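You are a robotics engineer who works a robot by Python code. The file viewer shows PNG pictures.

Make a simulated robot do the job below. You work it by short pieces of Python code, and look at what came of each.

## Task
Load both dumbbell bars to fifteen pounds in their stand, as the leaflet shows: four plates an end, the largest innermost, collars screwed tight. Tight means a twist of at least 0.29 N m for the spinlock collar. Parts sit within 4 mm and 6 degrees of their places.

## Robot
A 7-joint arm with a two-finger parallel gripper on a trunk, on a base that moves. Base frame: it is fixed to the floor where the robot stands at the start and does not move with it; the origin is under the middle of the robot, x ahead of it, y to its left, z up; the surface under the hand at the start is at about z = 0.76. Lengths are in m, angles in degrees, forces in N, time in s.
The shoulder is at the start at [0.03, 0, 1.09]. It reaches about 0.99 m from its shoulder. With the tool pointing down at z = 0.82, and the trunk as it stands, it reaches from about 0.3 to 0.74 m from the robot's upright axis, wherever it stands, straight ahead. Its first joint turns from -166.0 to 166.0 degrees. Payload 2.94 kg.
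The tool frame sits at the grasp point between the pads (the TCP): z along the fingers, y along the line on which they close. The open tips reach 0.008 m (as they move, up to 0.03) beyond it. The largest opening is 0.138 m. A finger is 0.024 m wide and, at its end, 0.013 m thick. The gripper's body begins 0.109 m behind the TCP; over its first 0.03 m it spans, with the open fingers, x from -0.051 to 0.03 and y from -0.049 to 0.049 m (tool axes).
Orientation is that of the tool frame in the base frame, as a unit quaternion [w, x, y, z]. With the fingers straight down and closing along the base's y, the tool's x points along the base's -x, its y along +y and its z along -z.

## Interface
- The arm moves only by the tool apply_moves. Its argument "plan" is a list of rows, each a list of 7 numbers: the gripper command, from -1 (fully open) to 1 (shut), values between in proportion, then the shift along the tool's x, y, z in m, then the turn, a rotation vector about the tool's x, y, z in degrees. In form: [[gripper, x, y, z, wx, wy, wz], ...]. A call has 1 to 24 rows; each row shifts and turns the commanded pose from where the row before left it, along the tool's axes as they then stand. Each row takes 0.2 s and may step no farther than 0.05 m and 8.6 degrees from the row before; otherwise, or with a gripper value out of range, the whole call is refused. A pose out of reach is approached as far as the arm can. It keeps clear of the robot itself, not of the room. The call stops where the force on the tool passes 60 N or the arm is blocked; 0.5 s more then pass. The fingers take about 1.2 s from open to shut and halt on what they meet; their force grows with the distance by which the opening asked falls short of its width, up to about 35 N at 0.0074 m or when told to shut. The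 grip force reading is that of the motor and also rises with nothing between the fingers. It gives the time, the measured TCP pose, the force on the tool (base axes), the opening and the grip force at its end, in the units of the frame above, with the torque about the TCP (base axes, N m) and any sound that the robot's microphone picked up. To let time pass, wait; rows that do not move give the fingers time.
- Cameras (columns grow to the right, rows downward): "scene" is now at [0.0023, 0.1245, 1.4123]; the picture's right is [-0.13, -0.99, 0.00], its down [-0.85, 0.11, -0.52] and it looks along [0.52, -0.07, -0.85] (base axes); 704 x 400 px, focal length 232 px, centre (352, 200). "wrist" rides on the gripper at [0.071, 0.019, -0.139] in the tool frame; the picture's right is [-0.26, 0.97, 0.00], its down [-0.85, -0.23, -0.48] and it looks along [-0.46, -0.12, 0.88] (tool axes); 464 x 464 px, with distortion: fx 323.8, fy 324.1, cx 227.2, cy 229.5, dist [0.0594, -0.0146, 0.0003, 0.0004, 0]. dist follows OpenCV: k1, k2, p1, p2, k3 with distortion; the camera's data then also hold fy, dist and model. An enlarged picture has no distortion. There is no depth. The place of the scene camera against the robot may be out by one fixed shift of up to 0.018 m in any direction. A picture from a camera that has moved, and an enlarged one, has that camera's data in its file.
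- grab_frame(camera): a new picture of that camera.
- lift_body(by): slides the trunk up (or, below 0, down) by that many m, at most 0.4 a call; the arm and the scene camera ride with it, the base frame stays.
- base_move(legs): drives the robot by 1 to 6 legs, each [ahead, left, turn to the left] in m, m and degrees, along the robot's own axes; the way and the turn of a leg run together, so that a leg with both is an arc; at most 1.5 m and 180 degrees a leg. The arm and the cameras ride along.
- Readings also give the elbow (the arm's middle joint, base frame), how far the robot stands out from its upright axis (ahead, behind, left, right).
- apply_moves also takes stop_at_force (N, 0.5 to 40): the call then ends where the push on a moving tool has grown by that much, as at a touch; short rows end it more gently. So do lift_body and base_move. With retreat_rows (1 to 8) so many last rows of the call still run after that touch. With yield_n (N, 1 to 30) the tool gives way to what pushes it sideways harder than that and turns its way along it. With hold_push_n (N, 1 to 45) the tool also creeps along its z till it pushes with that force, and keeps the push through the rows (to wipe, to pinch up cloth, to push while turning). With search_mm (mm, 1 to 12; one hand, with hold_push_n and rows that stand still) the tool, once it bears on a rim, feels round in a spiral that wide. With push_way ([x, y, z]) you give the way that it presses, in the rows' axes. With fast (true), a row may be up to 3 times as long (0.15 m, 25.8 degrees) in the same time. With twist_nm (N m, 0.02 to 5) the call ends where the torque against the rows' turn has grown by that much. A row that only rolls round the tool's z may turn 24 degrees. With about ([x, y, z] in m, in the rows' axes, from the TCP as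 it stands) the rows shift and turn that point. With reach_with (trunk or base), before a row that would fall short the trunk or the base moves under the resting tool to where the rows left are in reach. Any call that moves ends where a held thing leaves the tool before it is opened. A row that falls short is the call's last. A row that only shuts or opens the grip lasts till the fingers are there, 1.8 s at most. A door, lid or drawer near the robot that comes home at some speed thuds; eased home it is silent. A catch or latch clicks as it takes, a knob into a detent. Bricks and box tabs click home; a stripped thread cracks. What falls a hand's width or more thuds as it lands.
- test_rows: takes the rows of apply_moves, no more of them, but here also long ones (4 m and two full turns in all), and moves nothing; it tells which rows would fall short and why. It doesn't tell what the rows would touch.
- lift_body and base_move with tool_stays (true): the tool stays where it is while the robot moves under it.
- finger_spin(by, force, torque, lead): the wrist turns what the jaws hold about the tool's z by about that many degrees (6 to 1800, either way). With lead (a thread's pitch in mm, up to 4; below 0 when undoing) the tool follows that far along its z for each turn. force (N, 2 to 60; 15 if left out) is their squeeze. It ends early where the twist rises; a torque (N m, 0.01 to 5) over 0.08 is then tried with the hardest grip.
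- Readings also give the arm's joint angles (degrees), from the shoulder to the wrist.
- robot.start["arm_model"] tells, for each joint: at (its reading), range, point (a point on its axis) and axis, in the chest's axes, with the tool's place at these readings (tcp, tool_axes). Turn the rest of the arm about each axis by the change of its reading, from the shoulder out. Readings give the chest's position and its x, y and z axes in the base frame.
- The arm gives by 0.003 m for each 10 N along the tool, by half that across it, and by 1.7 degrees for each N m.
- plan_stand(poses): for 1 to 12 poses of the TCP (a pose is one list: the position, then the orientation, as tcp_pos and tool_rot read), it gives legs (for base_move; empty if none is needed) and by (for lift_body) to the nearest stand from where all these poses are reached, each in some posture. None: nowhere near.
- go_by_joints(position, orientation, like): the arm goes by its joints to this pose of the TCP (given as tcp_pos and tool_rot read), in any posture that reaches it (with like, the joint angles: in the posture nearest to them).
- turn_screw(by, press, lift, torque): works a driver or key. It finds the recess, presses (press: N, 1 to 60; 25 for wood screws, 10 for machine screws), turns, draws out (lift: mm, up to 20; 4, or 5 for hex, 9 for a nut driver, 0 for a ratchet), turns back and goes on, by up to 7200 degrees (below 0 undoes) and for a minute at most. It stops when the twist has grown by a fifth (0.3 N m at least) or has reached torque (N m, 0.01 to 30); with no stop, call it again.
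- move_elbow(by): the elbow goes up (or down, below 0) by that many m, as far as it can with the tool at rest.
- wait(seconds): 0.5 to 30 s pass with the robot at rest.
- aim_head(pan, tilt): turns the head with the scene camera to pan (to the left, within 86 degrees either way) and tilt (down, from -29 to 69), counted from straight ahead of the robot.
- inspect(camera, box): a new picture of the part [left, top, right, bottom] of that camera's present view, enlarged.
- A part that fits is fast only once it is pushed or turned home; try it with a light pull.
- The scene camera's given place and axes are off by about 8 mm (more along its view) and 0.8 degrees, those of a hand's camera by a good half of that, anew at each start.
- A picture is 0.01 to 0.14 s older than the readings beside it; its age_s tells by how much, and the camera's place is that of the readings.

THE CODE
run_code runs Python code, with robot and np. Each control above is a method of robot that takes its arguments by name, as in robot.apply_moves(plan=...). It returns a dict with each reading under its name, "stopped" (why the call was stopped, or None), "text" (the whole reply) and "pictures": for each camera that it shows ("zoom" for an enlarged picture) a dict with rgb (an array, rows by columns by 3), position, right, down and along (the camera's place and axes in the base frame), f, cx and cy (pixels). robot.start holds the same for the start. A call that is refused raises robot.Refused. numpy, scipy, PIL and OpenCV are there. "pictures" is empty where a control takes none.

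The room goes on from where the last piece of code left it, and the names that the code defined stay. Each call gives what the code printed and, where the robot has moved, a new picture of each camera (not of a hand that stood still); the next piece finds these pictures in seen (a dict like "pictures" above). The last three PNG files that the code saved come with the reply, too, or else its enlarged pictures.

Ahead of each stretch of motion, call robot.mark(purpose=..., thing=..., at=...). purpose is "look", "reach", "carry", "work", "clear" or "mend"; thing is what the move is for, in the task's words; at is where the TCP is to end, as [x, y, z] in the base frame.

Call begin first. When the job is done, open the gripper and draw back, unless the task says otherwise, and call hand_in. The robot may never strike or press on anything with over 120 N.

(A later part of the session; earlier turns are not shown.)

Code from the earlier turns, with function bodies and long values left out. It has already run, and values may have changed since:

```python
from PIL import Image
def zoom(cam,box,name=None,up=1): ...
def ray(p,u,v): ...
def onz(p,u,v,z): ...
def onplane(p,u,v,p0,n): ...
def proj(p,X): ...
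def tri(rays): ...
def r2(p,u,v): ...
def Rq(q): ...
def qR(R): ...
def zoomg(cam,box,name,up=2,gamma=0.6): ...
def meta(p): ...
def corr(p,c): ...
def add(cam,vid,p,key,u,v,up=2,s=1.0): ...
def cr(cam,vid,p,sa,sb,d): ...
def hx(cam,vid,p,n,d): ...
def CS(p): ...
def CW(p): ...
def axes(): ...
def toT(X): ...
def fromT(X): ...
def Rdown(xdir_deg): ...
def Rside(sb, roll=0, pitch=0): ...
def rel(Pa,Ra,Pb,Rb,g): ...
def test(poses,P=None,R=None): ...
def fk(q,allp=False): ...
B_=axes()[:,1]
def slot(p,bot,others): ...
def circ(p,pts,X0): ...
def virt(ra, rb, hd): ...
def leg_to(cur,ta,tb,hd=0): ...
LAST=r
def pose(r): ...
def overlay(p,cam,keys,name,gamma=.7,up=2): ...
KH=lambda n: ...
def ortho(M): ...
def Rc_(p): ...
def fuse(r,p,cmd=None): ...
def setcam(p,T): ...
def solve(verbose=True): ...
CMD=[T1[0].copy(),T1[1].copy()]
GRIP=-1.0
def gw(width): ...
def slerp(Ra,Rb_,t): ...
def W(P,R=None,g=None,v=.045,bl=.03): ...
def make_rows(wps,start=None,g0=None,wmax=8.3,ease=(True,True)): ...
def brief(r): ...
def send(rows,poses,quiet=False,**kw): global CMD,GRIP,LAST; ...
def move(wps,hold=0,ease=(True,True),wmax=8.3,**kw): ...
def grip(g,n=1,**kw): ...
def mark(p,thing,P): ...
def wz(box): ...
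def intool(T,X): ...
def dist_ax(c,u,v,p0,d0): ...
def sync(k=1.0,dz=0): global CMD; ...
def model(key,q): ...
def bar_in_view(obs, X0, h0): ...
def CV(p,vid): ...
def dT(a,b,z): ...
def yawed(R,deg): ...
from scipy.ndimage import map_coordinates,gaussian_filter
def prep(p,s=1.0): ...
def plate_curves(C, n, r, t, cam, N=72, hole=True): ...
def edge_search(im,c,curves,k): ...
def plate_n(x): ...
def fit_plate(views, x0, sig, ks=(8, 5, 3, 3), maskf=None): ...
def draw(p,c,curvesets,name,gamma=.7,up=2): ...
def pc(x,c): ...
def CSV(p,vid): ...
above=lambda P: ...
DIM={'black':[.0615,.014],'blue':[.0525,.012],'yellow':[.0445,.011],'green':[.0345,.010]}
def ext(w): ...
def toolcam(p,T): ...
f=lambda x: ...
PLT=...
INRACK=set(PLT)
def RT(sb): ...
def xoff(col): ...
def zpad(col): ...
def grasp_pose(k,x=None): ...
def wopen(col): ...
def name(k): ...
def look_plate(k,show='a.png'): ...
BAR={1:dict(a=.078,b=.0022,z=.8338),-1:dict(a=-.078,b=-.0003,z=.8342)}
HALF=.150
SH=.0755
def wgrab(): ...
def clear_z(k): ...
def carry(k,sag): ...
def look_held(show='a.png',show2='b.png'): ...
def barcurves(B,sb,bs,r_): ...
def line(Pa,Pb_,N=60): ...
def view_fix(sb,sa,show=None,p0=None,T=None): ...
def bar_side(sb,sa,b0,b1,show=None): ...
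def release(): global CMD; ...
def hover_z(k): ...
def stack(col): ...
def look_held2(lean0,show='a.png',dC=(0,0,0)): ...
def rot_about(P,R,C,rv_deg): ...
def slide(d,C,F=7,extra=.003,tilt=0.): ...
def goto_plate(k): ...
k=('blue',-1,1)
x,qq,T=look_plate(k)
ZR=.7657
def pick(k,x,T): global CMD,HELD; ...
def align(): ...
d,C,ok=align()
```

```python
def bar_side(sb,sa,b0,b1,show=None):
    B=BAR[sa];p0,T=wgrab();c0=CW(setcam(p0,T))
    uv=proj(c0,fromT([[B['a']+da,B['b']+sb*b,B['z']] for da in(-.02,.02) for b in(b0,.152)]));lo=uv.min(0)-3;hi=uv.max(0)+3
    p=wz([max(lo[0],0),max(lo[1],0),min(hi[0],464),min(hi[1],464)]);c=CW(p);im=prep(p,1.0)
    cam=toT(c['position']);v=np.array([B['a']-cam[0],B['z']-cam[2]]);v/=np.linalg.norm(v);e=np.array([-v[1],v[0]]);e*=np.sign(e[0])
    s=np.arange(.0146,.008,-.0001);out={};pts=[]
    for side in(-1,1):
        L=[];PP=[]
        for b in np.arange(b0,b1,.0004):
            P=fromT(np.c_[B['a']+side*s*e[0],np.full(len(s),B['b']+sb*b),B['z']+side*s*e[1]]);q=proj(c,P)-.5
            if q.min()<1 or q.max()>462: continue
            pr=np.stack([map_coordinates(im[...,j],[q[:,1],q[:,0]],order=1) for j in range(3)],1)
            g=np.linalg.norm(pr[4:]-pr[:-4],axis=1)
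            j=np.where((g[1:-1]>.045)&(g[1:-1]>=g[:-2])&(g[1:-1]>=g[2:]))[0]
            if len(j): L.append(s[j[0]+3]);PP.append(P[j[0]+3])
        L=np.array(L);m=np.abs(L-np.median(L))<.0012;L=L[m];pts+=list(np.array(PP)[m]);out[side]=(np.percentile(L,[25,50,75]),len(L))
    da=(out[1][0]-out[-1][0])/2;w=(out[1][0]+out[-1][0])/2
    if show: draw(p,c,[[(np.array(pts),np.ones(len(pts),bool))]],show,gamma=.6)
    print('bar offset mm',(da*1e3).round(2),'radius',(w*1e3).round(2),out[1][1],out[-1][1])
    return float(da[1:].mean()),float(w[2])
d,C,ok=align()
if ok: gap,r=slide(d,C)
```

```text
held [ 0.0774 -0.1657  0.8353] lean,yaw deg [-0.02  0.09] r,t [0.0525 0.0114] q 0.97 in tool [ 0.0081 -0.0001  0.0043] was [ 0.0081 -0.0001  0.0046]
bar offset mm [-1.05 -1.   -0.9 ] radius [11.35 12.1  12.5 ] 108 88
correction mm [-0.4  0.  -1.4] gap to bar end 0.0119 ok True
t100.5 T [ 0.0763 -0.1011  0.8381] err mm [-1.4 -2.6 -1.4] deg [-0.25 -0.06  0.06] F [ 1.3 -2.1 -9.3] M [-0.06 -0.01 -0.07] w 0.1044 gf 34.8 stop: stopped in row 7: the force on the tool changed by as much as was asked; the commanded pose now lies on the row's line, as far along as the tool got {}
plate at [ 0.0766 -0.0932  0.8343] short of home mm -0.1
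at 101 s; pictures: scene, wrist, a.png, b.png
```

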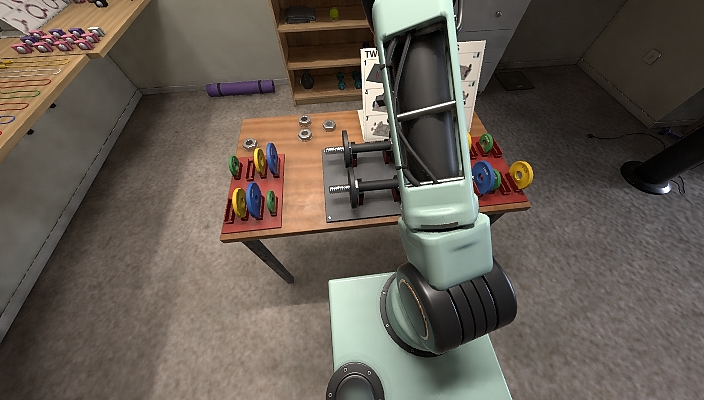

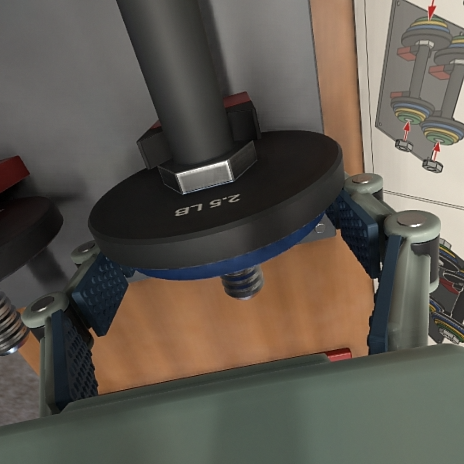

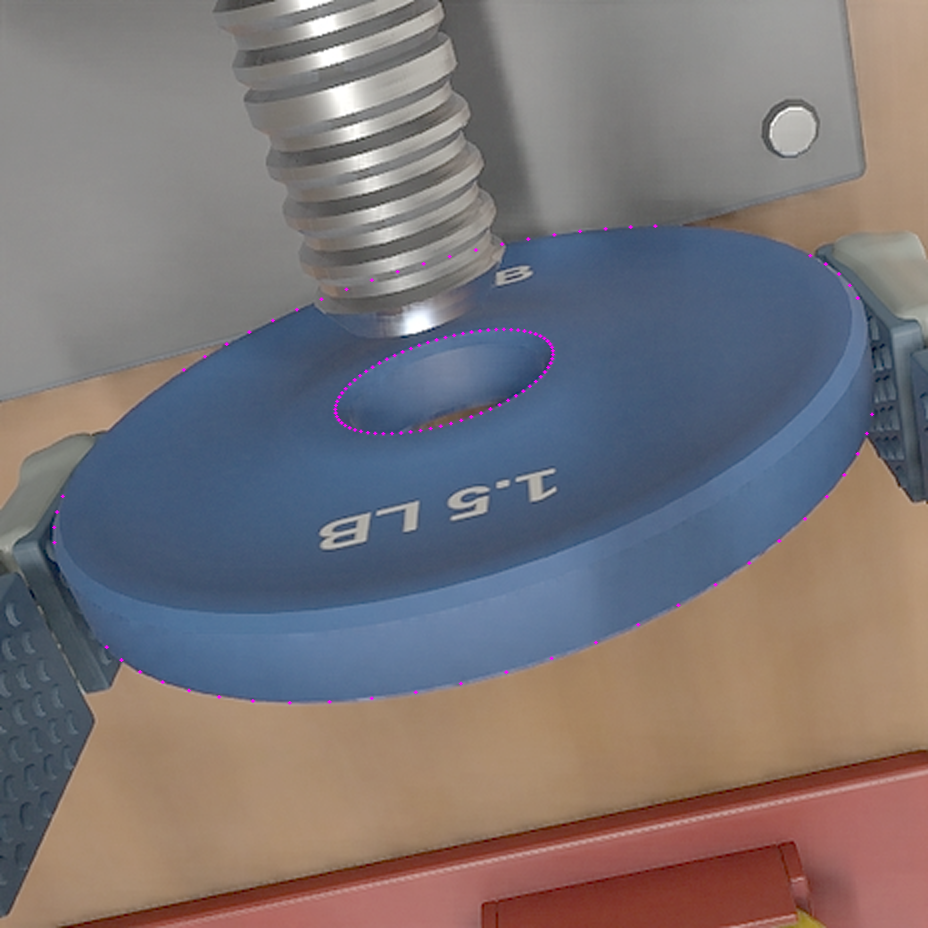

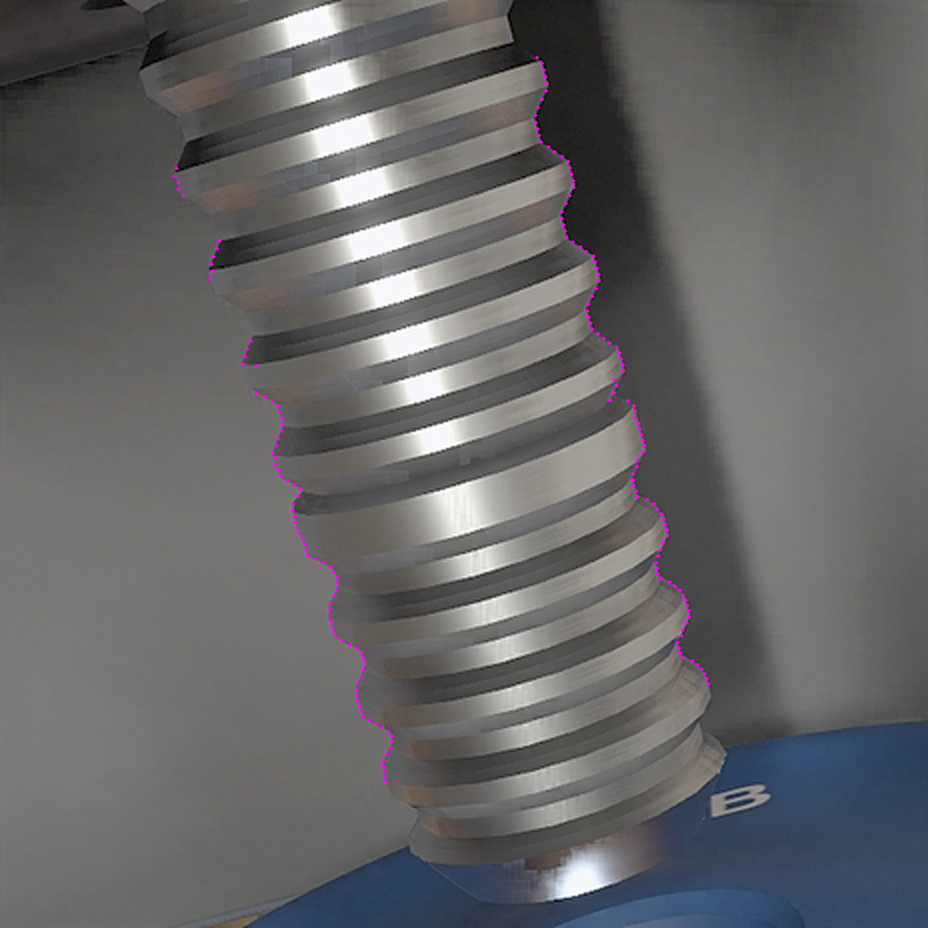

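```python
BAR[1]['z']=.8333;BAR[-1]['z']=.8332
def cycle(k):
    global d,C,ok,gap,x,T
    release()
    goto_plate(k);x,qq,T=look_plate(k,'c.png')
    assert qq>.75 and np.abs(x-PLT[k])[:3].max()<.004,'plate not where expected'
    pick(k,x,T);r=carry(k,.0015)
    assert not r['stopped']
    d,C,ok=align()
    assert ok,'alignment doubtful'
    gap,r=slide(d+[.0004,0,0],C)
    assert gap<.0025,'not home'
cycle(('blue',-1,-1))
```

```text
t101.3 T [ 0.0772 -0.1015  0.8403] err mm [-0.4 -3.   0.8] deg [-0.25 -0.06  0.06] F [-0.3  0.5  0. ] M [0.02 0.02 0.  ] w 0.121 gf 0.1 stop: None {}
t103.6 T [-0.079  -0.3358  0.9073] err mm [-1.   0.8 -2.1] deg [0.09 0.07 0.06] F [ 0.2 -0.2  0. ] M [ 0.01 -0.03  0.01] w 0.121 gf 0.0 stop: None {}
('blue', -1, -1) fit-nominal mm [-1.6  0.4 -0.4] lean,yaw deg [0.5 0.1] r,t [0.0524 0.0119] q 0.97 tcp [-0.0791 -0.3356  0.9074]
t105.0 T [-0.0784 -0.3356  0.8239] err mm [ 1.2  0.6 -0.3] deg [-0.09 -0.07  0.06] F [0.2 0.6 0.4] M [-0.02 -0.02  0.03] w 0.121 gf 0.0 stop: None {}
before closing: plate in tool [ 0.0068 -0.0003  0.0055] q 0.96
t106.1 T [-0.0784 -0.3357  0.824 ] err mm [ 1.2  0.5 -0.2] deg [-0.07  0.09  0.06] F [-1.4  0.1  0.1] M [-0.05 -0.02  0.01] w 0.1048 gf 34.9 stop: None {}
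t108.2 T [-0.0793 -0.1743  0.8396] err mm [-1.3  0.8 -1.1] deg [-0.06  0.25  0.06] F [-0.5  0.8 -7. ] M [-0.01  0.01 -0.01] w 0.1048 gf 34.6 stop: None {}
held [-0.0788 -0.1674  0.8342] lean,yaw deg [-0.27 -0.04] r,t [0.0525 0.0113] q 0.94 in tool [ 0.007  -0.0001  0.0054] was [0.0068 0.     0.006 ]
bar offset mm [-0.51 -0.75 -0.85] radius [11.76 12.25 12.45] 83 108
correction mm [ 0.   0.  -0.9] gap to bar end 0.0111 ok True
t111.6 T [-0.0773 -0.1028  0.839 ] err mm [ 0.3 -2.3 -0.8] deg [-0.23  0.11  0.06] F [-1.8 -4.4 -7. ] M [-0.19  0.01  0.03] w 0.1048 gf 34.2 stop: None {}
plate at [-0.077  -0.0959  0.8336] short of home mm 0.1
at 112 s; pictures: scene, wrist, c.png, a.png, b.png
```

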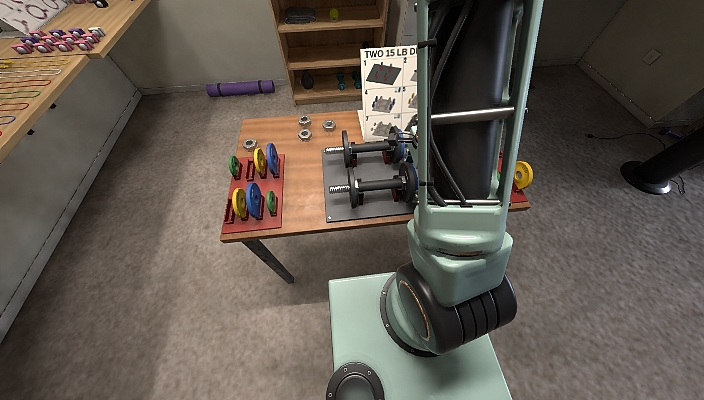

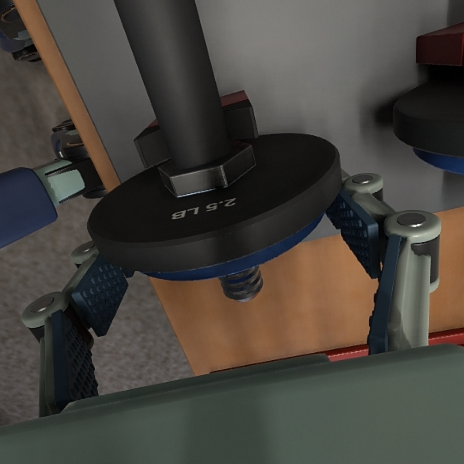

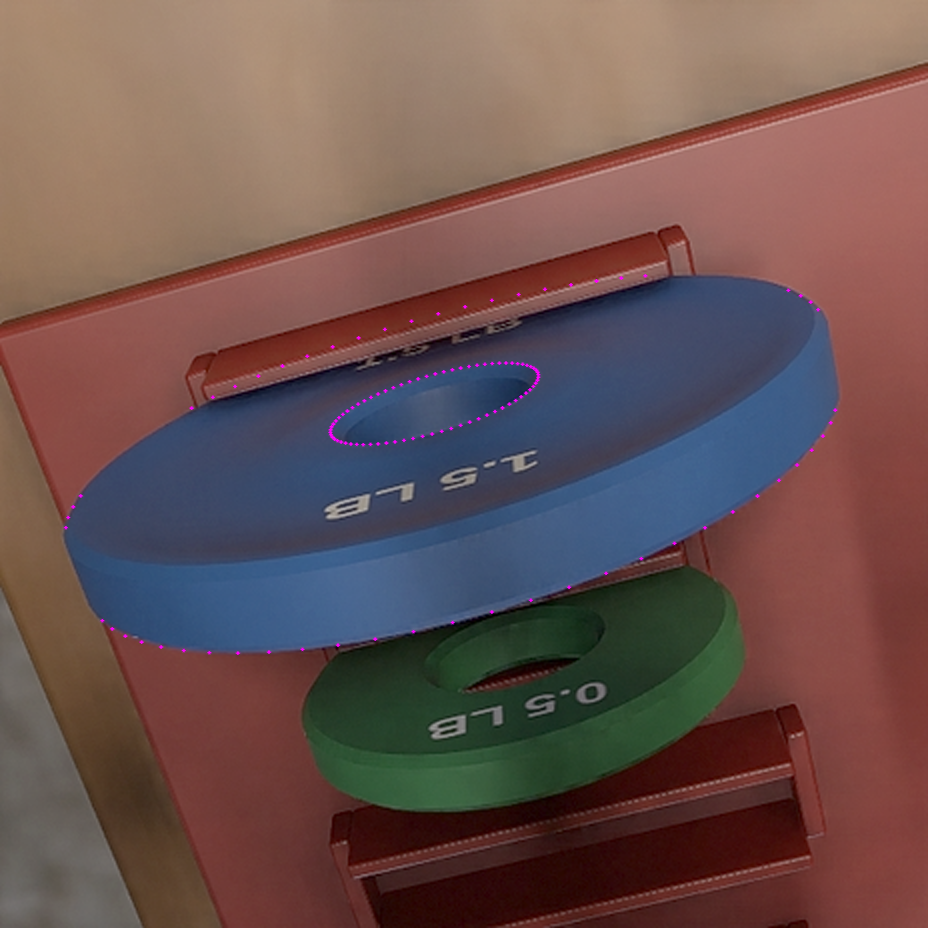

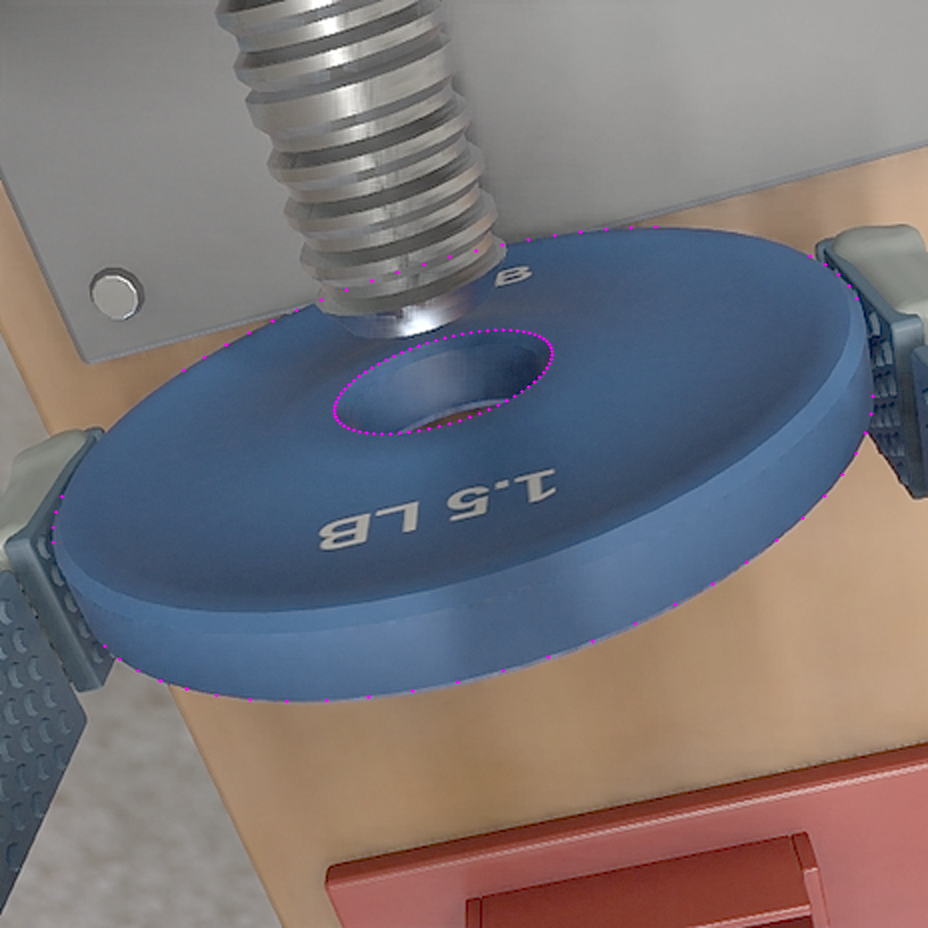

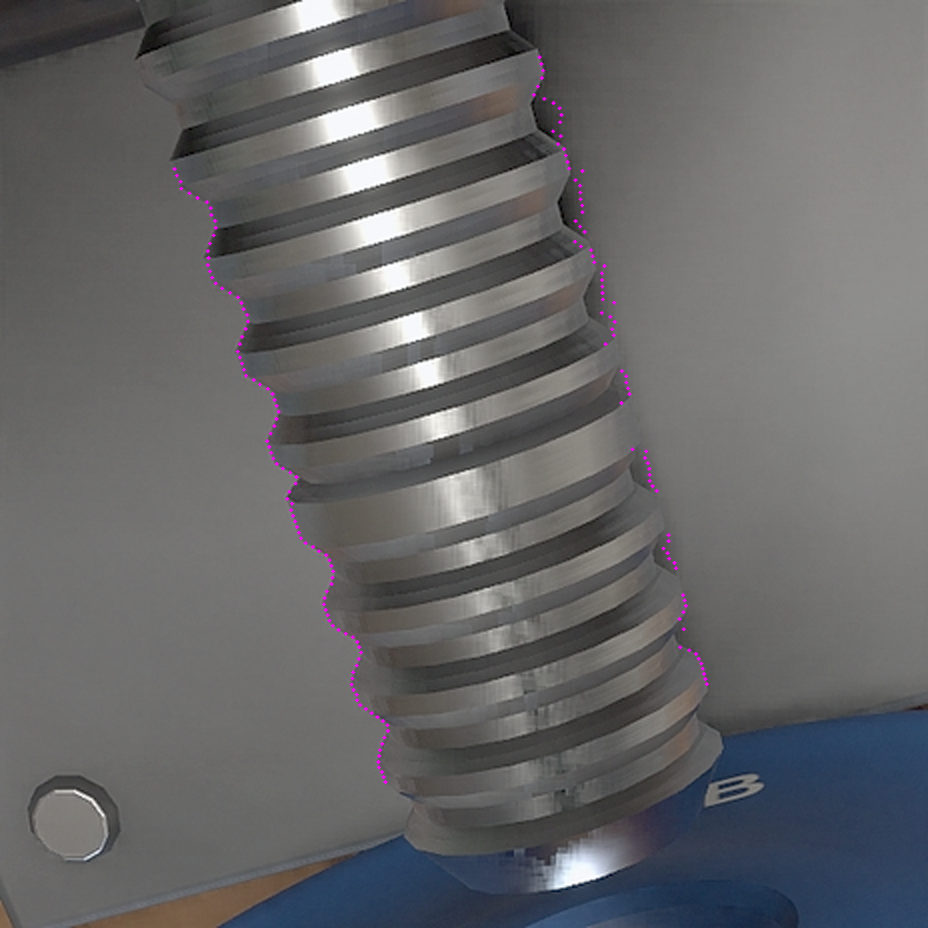

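```python
def xoff(col): return 0. if col=='black' else .0139-DIM[col][1]/2
def cycle(k):
    global d,C,ok,gap,x,T
    release()
    goto_plate(k);x,qq,T=look_plate(k,'c.png')
    assert qq>.75 and np.abs(x-PLT[k])[:3].max()<.004,'plate not where expected'
    pick(k,x,T);r=carry(k,.001)
    assert not r['stopped']
    d,C,ok=align()
    assert ok,'alignment doubtful'
    gap,r=slide(d,C)
    assert gap<.0025,'not home'
    ims=[Image.open(n).resize((464,464)) for n in('c.png','a.png','b.png')];M=Image.new('RGB',(1392,464))
    for i,im in enumerate(ims): M.paste(im,(464*i,0))
    import os
    for n in('c.png','a.png','b.png'): os.remove(n)
    M.save('m.png')
cycle(('blue',1,-1))
```

```text
t112.8 T [-0.0772 -0.1025  0.8392] err mm [ 0.3 -2.  -0.6] deg [-0.07  0.09  0.06] F [-0.3 -0.9  1.2] M [-0.02  0.05  0.05] w 0.1212 gf 0.0 stop: None {}
t119.0 T [-0.0786  0.3806  0.9075] err mm [-0.6 -0.1 -1.9] deg [-0.22  0.27 -0.26] F [ 0.4  0.6 -0.7] M [ 0.01 -0.   -0.02] w 0.1212 gf 0.1 stop: None {}
('blue', 1, -1) fit-nominal mm [-0.7  0.4 -0.5] lean,yaw deg [-0.5  0. ] r,t [0.0525 0.0119] q 0.95 tcp [-0.0787  0.3807  0.9075]
t120.4 T [-0.0779  0.3815  0.8264] err mm [0.8 0.4 2.2] deg [-0.11 -0.23  0.06] F [0.2 0.4 0.4] M [-0.02  0.   -0.01] w 0.1212 gf 0.0 stop: None {}
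before closing: plate in tool [0.0076 0.0006 0.0073] q 0.94
t121.4 T [-0.0783  0.3814  0.8267] err mm [0.4 0.3 2.5] deg [-0.09 -0.07  0.06] F [-0.3  0.6  0.6] M [0.04 0.   0.  ] w 0.1046 gf 35.0 stop: None {}
t124.0 T [-0.078   0.1747  0.8435] err mm [-0.  -0.6  1.5] deg [-0.02 -0.16  0.06] F [ 0.4 -0.5 -8. ] M [ 0.07 -0.02  0.01] w 0.1046 gf 34.6 stop: None {}
held [-0.0775  0.1673  0.8361] lean,yaw deg [0.11 0.04] r,t [0.0525 0.0115] q 0.96 in tool [ 0.0075 -0.0001  0.0074] was [0.0076 0.     0.0078]
bar offset mm [-1.15 -1.25 -1.2 ] radius [11.25 12.   12.5 ] 102 106
correction mm [-1.7  0.  -2.8] gap to bar end 0.0116 ok True
t125.9 T [-0.0787  0.1521  0.8405] err mm [ 1.  51.9  1.4] deg [-0.09 -0.07  0.06] F [-1.7 -0.3 -3.4] M [0.05 0.03 0.  ] w 0.1046 gf 34.1 stop: stopped in row 4: the force on the tool changed by as much as was asked; the commanded pose now lies on the row's line, as far along as the tool got {}
plate at [-0.0787  0.1445  0.8329] short of home mm 49.3
Traceback (most recent call last):
  File "code63", line 18, in <module>
    cycle(('blue',1,-1))
    ~~~~~^^^^^^^^^^^^^^^
  File "code63", line 12, in cycle
    assert gap<.0025,'not home'
           ^^^^^^^^^
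AssertionError: not home
at 126 s; pictures: scene, wrist, c.png, a.png, b.png
```

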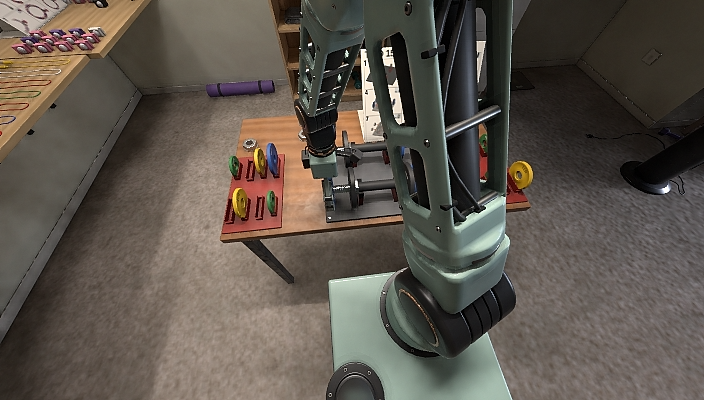

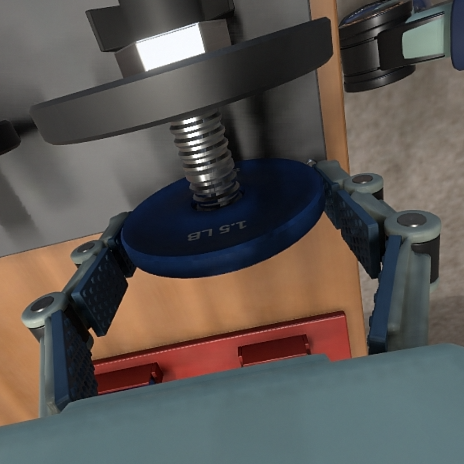

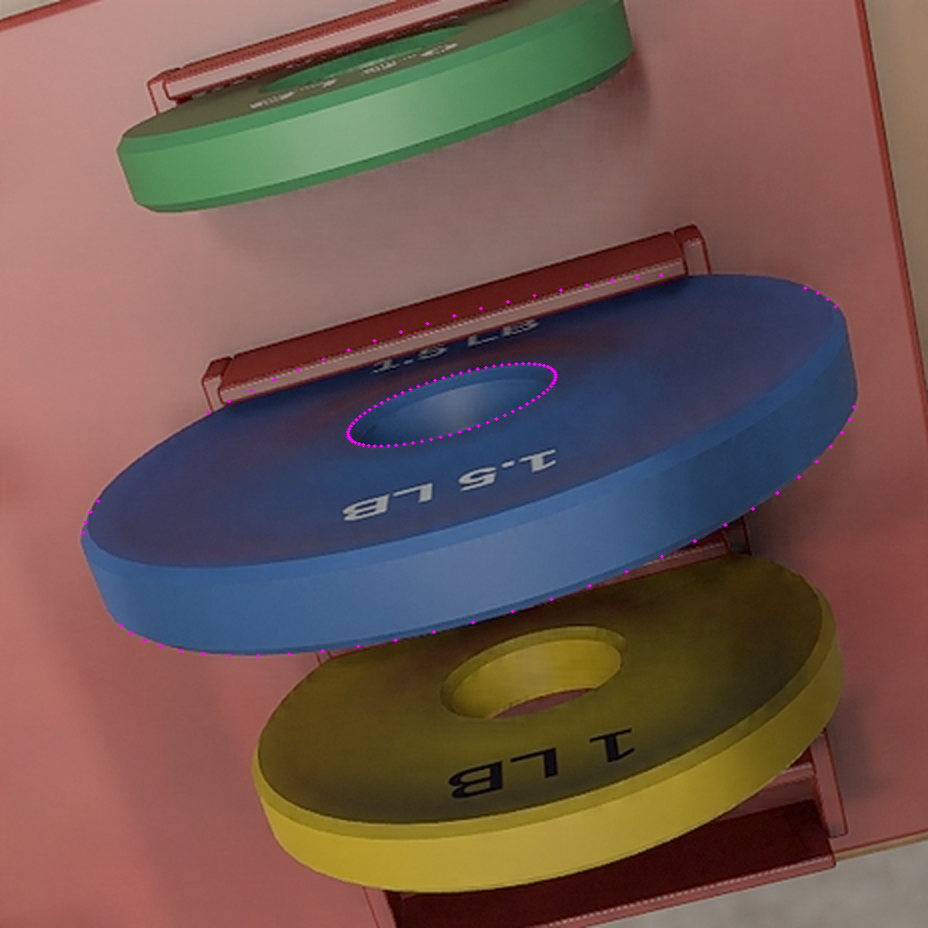

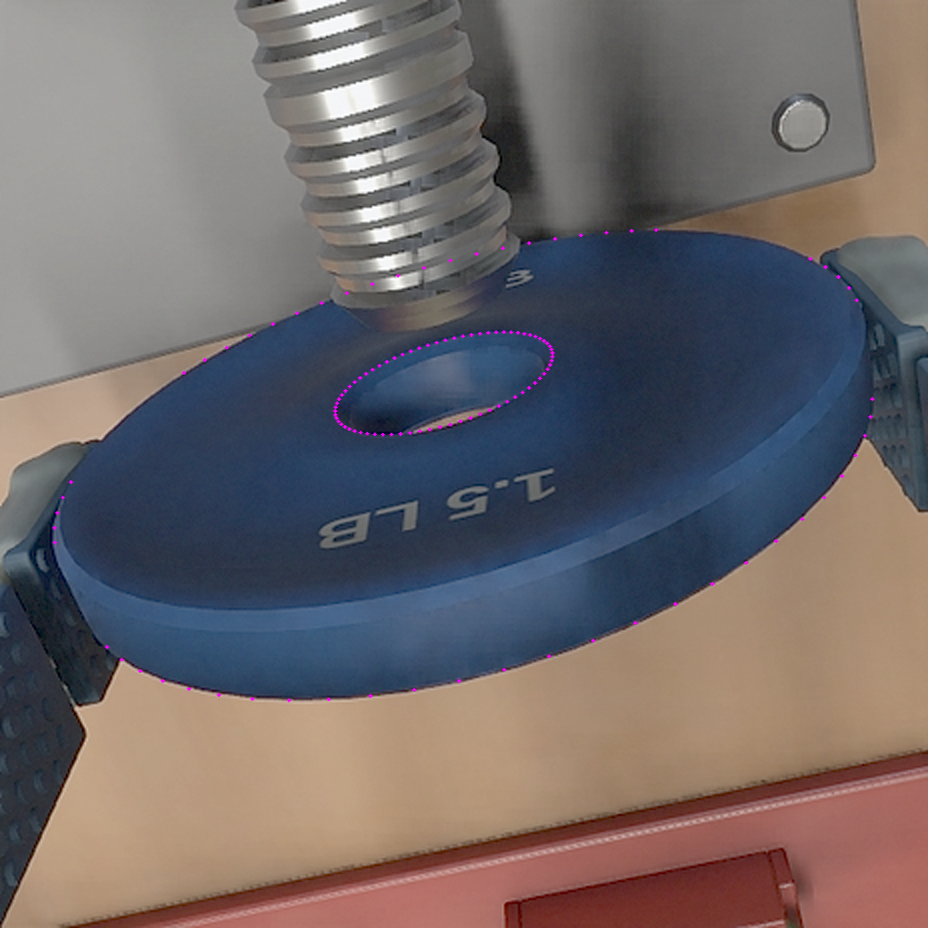

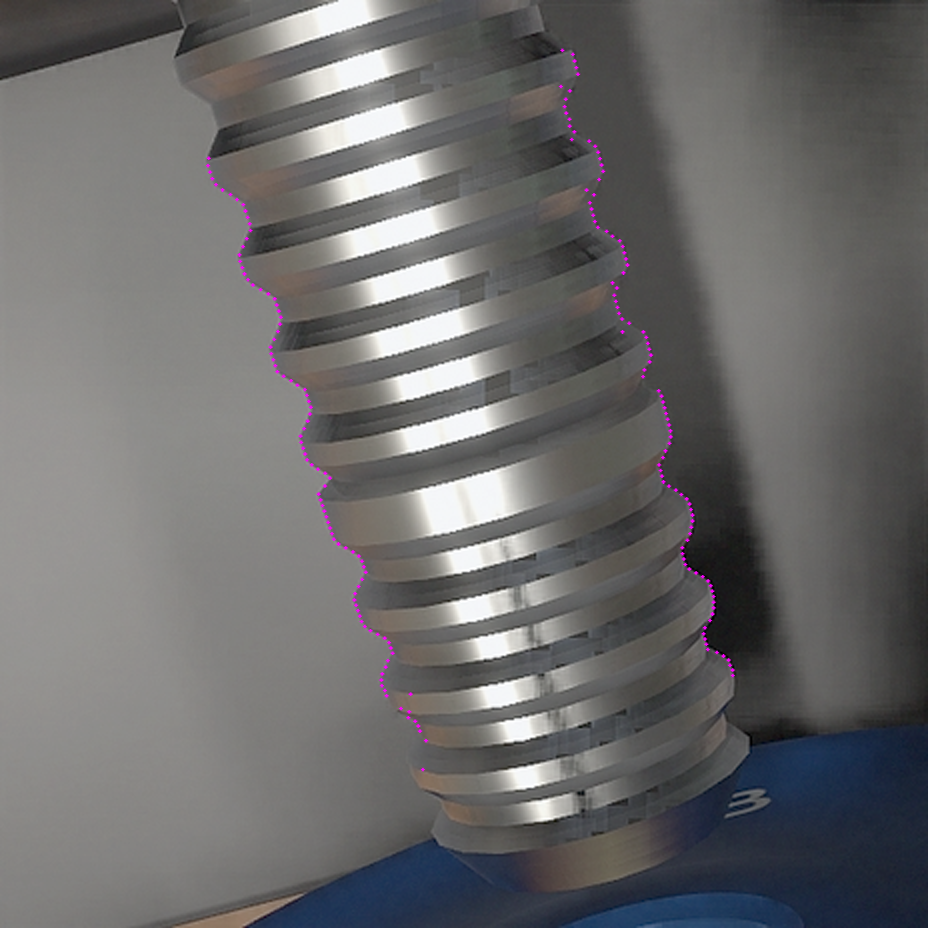

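```python
WT={'black':11.1,'blue':6.7,'yellow':4.45,'green':2.2}
ZB={(1,1):.8340,(1,-1):.8340,(-1,1):.8333,(-1,-1):.8332}
def resume(F=7,extra=.003):
    global CMD
    col,sb,sa=HELD['k'];home=BAR[sa]['b']+sb*(SH+stack(col)+DIM[col][1]/2)
    p0,T=wgrab();Cn=toT(T[0]+T[1]@HELD['C']);CMD[0]=CMD[0]+B_*((T[0]-CMD[0])@B_)
    f=np.array(LAST['contact_force'])@axes()+[0,0,WT[col]]
    d=np.array([np.clip(f[0]*.0003,-.001,.001),0,np.clip(f[2]*.0003,-.0012,.0012)]);L=abs(Cn[1]-home)
    P=CMD[0]+dT(*d)
    r=move([W(P+dT(0,-sb*.002,0),v=.006,bl=.001),W(P+dT(0,-sb*(L+extra),0),v=.012)],ease=(False,False),stop_at_force=F)
    p0,T=wgrab();Cn=toT(T[0]+T[1]@HELD['C']);gap=sb*(Cn[1]-home)
    print('plate at',Cn,'short of home mm',round(gap*1e3,1));return gap,r
gap,r=resume(9)
```

```text
t128.5 T [-0.0801  0.1029  0.8414] err mm [0.2 3.1 1.3] deg [ 0.14 -0.18  0.06] F [ 0.5  5.2 -5.6] M [ 0.15 -0.04 -0.03] w 0.1046 gf 34.3 stop: None {}
plate at [-0.0794  0.0951  0.8341] short of home mm -0.1
at 128 s; pictures: scene, wrist
```

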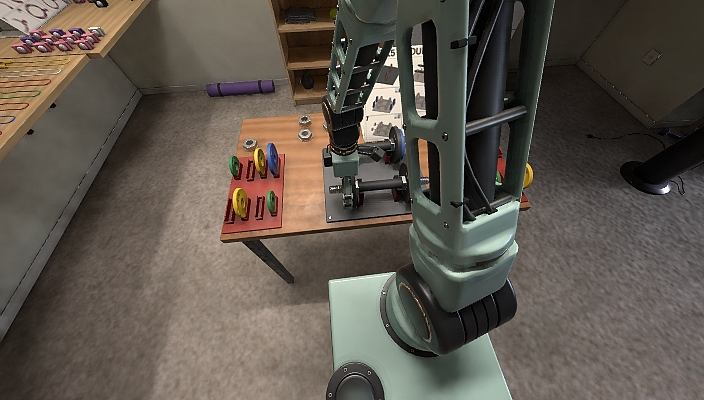

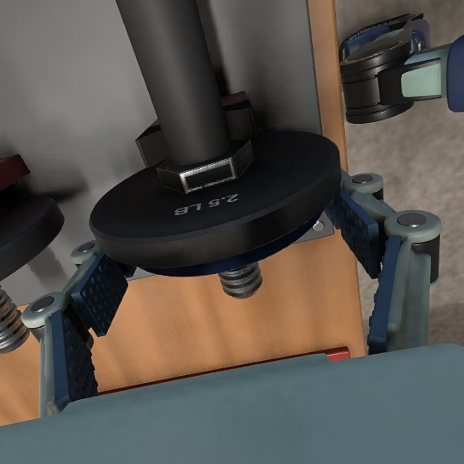

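```python
import os
def cycle(k):
    global d,C,ok,gap,x,T
    release()
    goto_plate(k);x,qq,T=look_plate(k,'c.png')
    assert qq>.75 and np.abs(x-PLT[k])[:3].max()<.004,'plate not where expected'
    BAR[k[2]]['z']=ZB[k[1:]]
    pick(k,x,T);r=carry(k,.0005)
    assert not r['stopped']
    d,C,ok=align()
    assert ok,'alignment doubtful'
    gap,r=slide(d,C,F=9)
    if .0025<gap<HALF-SH-stack(k[0])-.008: gap,r=resume(9)
    assert gap<.0025,'not home'
    ims=[Image.open(n).resize((464,464)) for n in('c.png','a.png','b.png')];M=Image.new('RGB',(1392,464))
    for i,im in enumerate(ims): M.paste(im,(464*i,0))
    for n in('c.png','a.png','b.png'): os.remove(n)
    M.save('m.png')
cycle(('blue',1,1))
```

```text
t129.5 T [-0.0791  0.1027  0.8422] err mm [1.2 2.9 2.1] deg [ 0.23 -0.11  0.06] F [0.1 0.3 0. ] M [ 0.02 -0.01 -0.01] w 0.121 gf 0.0 stop: None {}
t131.9 T [0.0758 0.336  0.9042] err mm [-2.2 -0.9 -5.2] deg [0.   0.   0.15] F [0.3 0.5 0.5] M [-0.02 -0.04 -0.01] w 0.121 gf 0.1 stop: None {}
('blue', 1, 1) fit-nominal mm [-0.8  0.6 -1.6] lean,yaw deg [-0.4  0. ] r,t [0.0526 0.0119] q 0.96 tcp [0.0757 0.3362 0.9046]
t133.1 T [0.075  0.3359 0.8259] err mm [-2.2 -1.7  1.7] deg [ 0.07 -0.09  0.15] F [0.3 0.  0.8] M [-0.03 -0.    0.02] w 0.121 gf 0.1 stop: None {}
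before closing: plate in tool [ 0.0058 -0.0017  0.0085] q 0.93
t134.4 T [0.0779 0.3377 0.8268] err mm [-1.  -1.9  2.6] deg [ 0.07 -0.09  0.15] F [-0.2  0.2 -0.4] M [ 0.02 -0.02 -0.01] w 0.1049 gf 34.6 stop: None {}
t136.7 T [0.0767 0.176  0.8466] err mm [-1.3 -1.7  3.1] deg [0.09 0.07 0.06] F [-0.4 -1.4 -6.1] M [ 0.06 -0.01  0.03] w 0.1049 gf 34.7 stop: None {}
held [0.077  0.1676 0.8382] lean,yaw deg [0.95 0.02] r,t [0.0525 0.0116] q 0.97 in tool [ 0.0086 -0.0001  0.0085] was [0.0075 0.     0.009 ]
bar offset mm [-1.15 -0.9  -0.75] radius [11.65 12.2  12.45] 103 78
correction mm [ 0.1  0.  -4.1] gap to bar end 0.0094 ok True
t139.9 T [0.0772 0.1068 0.8426] err mm [-0.9  2.   3.2] deg [ 0.16 -0.02  0.06] F [-2.   3.8 -0.3] M [-0.   -0.01 -0.06] w 0.1049 gf 35.0 stop: None {}
plate at [0.0777 0.0983 0.8338] short of home mm 0.6
at 140 s; pictures: scene, wrist, m.png
```

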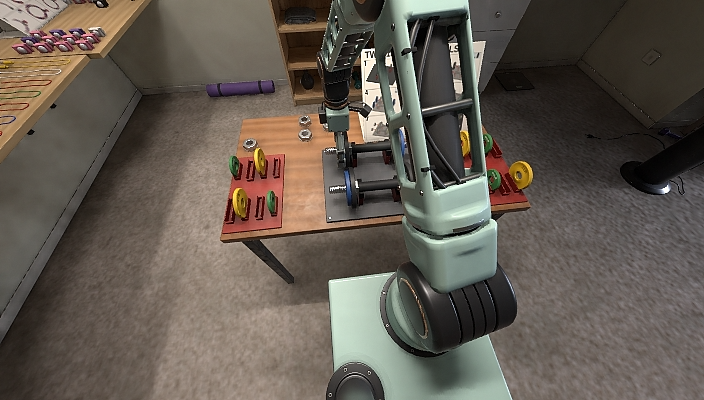

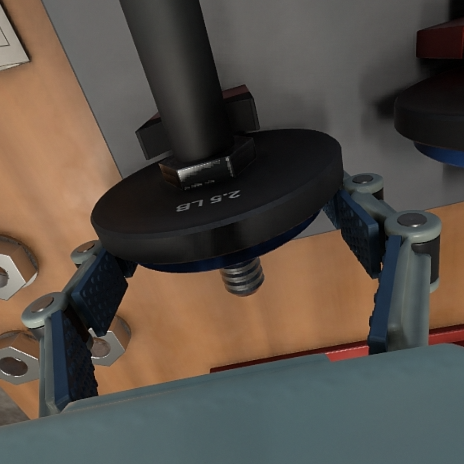

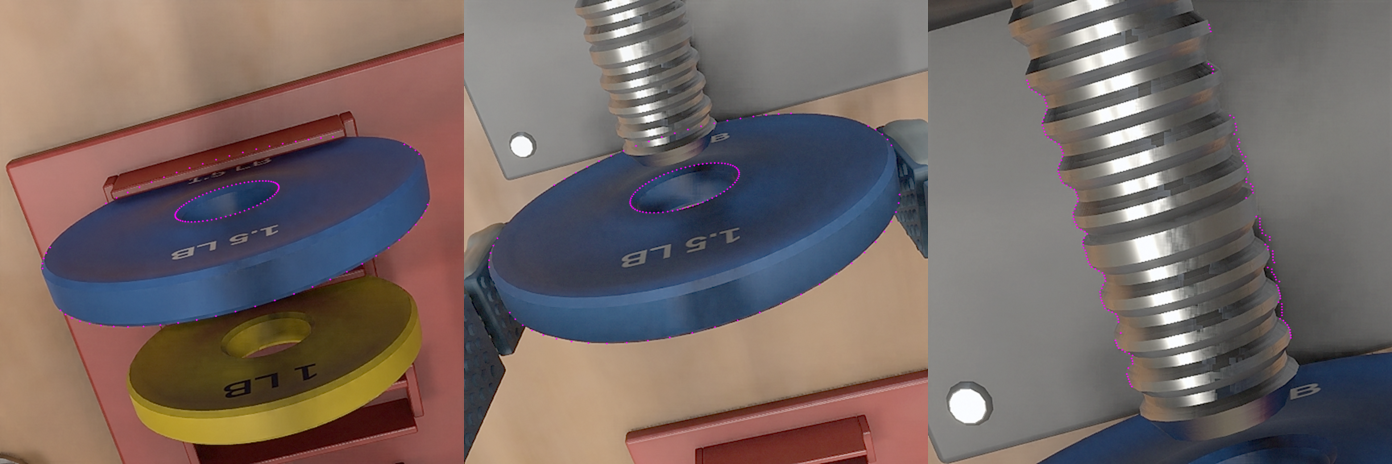

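```python
ZB[(1,1)]=.8346;ZB[(1,-1)]=.8343
cycle(('yellow',1,1))
```

```text
t141.7 T [0.0773 0.1067 0.8427] err mm [-0.9  1.9  3.3] deg [-0.02 -0.16  0.06] F [ 0.5  0.2 -0.2] M [0.   0.02 0.03] w 0.1211 gf 0.1 stop: None {}
t144.3 T [0.0782 0.3788 0.8956] err mm [ 0.2 -2.4 -3.1] deg [ 0.06 -0.25 -0.1 ] F [-0.3  0.8 -0.8] M [-0.   -0.01  0.01] w 0.1057 gf 0.2 stop: None {}
('yellow', 1, 1) fit-nominal mm [0.5 1.  0.3] lean,yaw deg [-0.5 -0. ] r,t [0.0445 0.0112] q 0.93 tcp [0.0784 0.3788 0.8952]
t145.8 T [0.0776 0.3811 0.8191] err mm [-0.9 -1.2 -0.9] deg [ 0.06 -0.25 -0.1 ] F [ 0.5 -0.1 -0.1] M [ 0.02  0.01 -0.03] w 0.1057 gf 0.0 stop: None {}
before closing: plate in tool [0.0074 0.0005 0.0088] q 0.93
t146.9 T [0.0774 0.3811 0.8188] err mm [-1.1 -1.1 -1.2] deg [ 0.07 -0.09 -0.1 ] F [-0.1 -0.2 -0.5] M [-0.02 -0.01  0.03] w 0.0887 gf 34.9 stop: None {}
t149.3 T [0.0769 0.1778 0.8427] err mm [-1.1  0.7 -1.7] deg [-0.25 -0.06 -0.1 ] F [-0.7  0.6 -4.7] M [ 0.03 -0.02  0.  ] w 0.0887 gf 34.3 stop: None {}
held [0.0772 0.1704 0.8346] lean,yaw deg [-0.35  0.02] r,t [0.0445 0.011 ] q 0.98 in tool [ 0.0073 -0.0001  0.0084] was [0.0074 0.     0.0093]
bar offset mm [-1.54 -1.35 -1.35] radius [11.44 11.95 12.35] 83 72
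correction mm [-0.6  0.   0.3] gap to bar end 0.0127 ok True
t152.2 T [0.0768 0.116  0.8417] err mm [-0.6  3.1 -3. ] deg [-0.02 -0.16 -0.1 ] F [ 0.6  6.7 -5.5] M [ 0.1  -0.04 -0.13] w 0.0887 gf 34.7 stop: None {}
plate at [0.0776 0.109  0.833 ] short of home mm -0.2
at 152 s; pictures: scene, wrist, m.png
```

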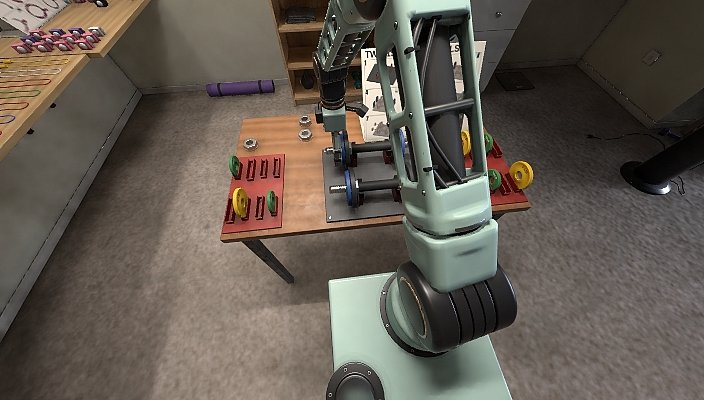

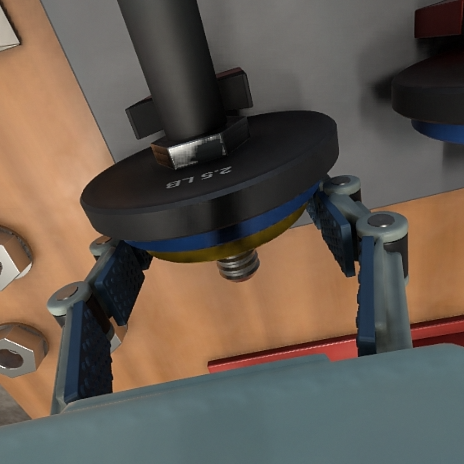

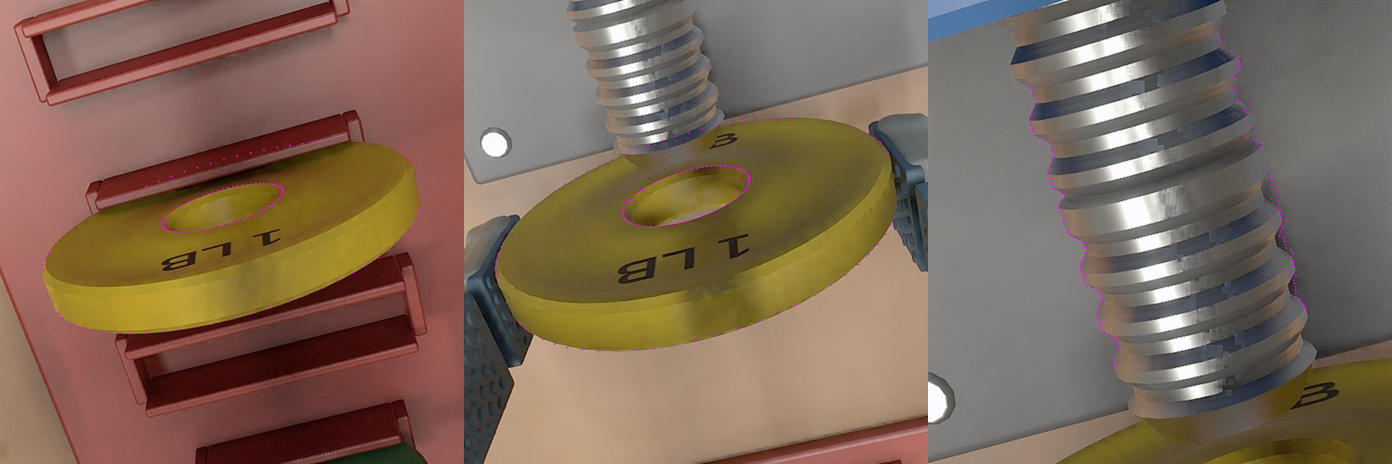

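```python
cycle(('yellow',1,-1))
```

```text
t153.2 T [0.0781 0.1147 0.8435] err mm [ 0.7  1.7 -1.2] deg [-0.02 -0.16 -0.1 ] F [-0.7  0.1  0.7] M [-0.01  0.    0.01] w 0.1053 gf 0.0 stop: None {}
t155.9 T [-0.0787  0.4233  0.8989] err mm [-0.7 -1.7  0.2] deg [-0.09 -0.07 -0.1 ] F [ 0.3  0.5 -0.1] M [-0.03  0.01  0.03] w 0.1053 gf 0.0 stop: None {}
('yellow', 1, -1) fit-nominal mm [-0.   1.7 -0.2] lean,yaw deg [-0.6  0. ] r,t [0.0445 0.0112] q 0.91 tcp [-0.0789  0.4231  0.8994]
t157.3 T [-0.0789  0.4236  0.819 ] err mm [-0.9 -3.1 -1. ] deg [-0.09 -0.07 -0.1 ] F [-0.6  0.2  0.3] M [ 0.    0.02 -0.01] w 0.1053 gf 0.0 stop: None {}
before closing: plate in tool [0.0063 0.0003 0.0085] q 0.92
t158.5 T [-0.0795  0.4269  0.8195] err mm [-1.2 -1.9 -0.5] deg [-0.18 -0.14 -0.1 ] F [-0.4  0.3  0. ] M [ 0.02 -0.    0.  ] w 0.0886 gf 33.8 stop: None {}
t161.2 T [-0.0786  0.1732  0.8427] err mm [-0.6 -2.  -1.1] deg [ 0.07 -0.09 -0.1 ] F [ 0.6  0.6 -4.3] M [ 0.06 -0.02  0.  ] w 0.0886 gf 34.3 stop: None {}
held [-0.0782  0.1655  0.8336] lean,yaw deg [-0.    0.01] r,t [0.0445 0.011 ] q 0.97 in tool [ 0.0081 -0.0001  0.0095] was [0.008 0.    0.009]
bar offset mm [-0.64 -0.6  -0.65] radius [11.34 12.   12.35] 84 84
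correction mm [-0.4  0.   0.6] gap to bar end 0.0103 ok True
t164.0 T [-0.0806  0.1145  0.8426] err mm [-2.2  1.2 -1.7] deg [ 0.23 -0.11 -0.19] F [ 0.5  5.3 -5.9] M [ 0.01 -0.01 -0.04] w 0.0886 gf 34.7 stop: None {}
plate at [-0.0798  0.1063  0.8333] short of home mm -0.4
at 164 s; pictures: scene, wrist, m.png
```

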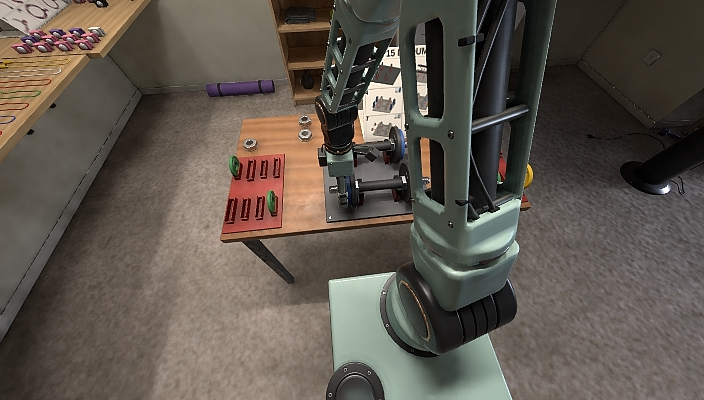

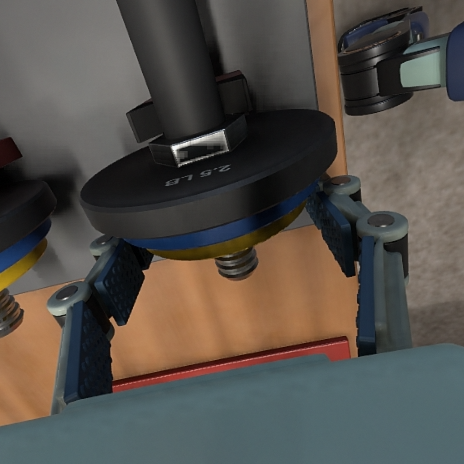

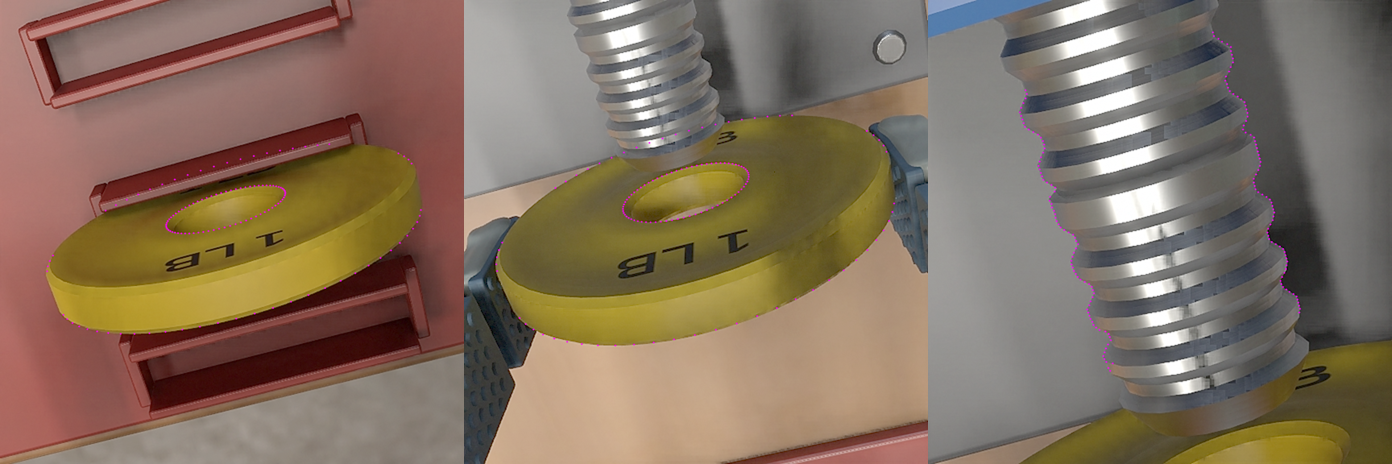

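```python
cycle(('yellow',-1,-1))
```

```text
t165.0 T [-0.0789  0.113   0.8435] err mm [-0.5 -0.4 -0.8] deg [ 0.16 -0.02 -0.19] F [-0.8  0.4  0.5] M [-0.05  0.    0.02] w 0.1053 gf 0.0 stop: None {}
t171.5 T [-0.0791 -0.4708  0.9008] err mm [-1.1 -2.   2.1] deg [0.09 0.07 0.22] F [-0.3 -0.1  0.5] M [-0.01 -0.01 -0.04] w 0.1053 gf 0.0 stop: None {}
('yellow', -1, -1) fit-nominal mm [ 0.3 -0.8  0.3] lean,yaw deg [0.6 0.1] r,t [0.0445 0.0111] q 0.98 tcp [-0.0785 -0.4703  0.9005]
t172.9 T [-0.0786 -0.4701  0.8197] err mm [-0.9 -0.5 -0.3] deg [-0.07  0.09  0.22] F [-0.1  0.8  0.6] M [-0.02 -0.05  0.04] w 0.1053 gf 0.1 stop: None {}
before closing: plate in tool [ 0.0085 -0.001   0.0084] q 0.95
t174.0 T [-0.0781 -0.4703  0.82  ] err mm [-0.4 -0.7 -0. ] deg [ 0.02  0.16 -0.1 ] F [-2.5 -0.   0.1] M [-0.01  0.04  0.02] w 0.089 gf 34.3 stop: None {}
t177.0 T [-0.0762 -0.1774  0.842 ] err mm [ 1.8 -1.1 -0.6] deg [-0.07  0.09 -0.26] F [-0.2 -0.4 -4.9] M [-0.04 -0.01  0.04] w 0.089 gf 35.1 stop: None {}
held [-0.076  -0.1691  0.833 ] lean,yaw deg [-0.31  0.03] r,t [0.0445 0.011 ] q 0.91 in tool [ 0.0084 -0.      0.0088] was [0.0085 0.     0.0089]
bar offset mm [0.3  0.05 0.  ] radius [12.1  12.55 12.8 ] 80 79
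correction mm [-2.   0.   0.2] gap to bar end 0.0133 ok True
t179.9 T [-0.0784 -0.1151  0.843 ] err mm [ 1.6 -3.5  0.2] deg [-0.23  0.11 -0.26] F [ 1.3 -3.7 -5.6] M [-0.15 -0.01  0.  ] w 0.089 gf 35.0 stop: None {}
plate at [-0.0781 -0.1067  0.8345] short of home mm -0.6
at 180 s; pictures: scene, wrist, m.png
```

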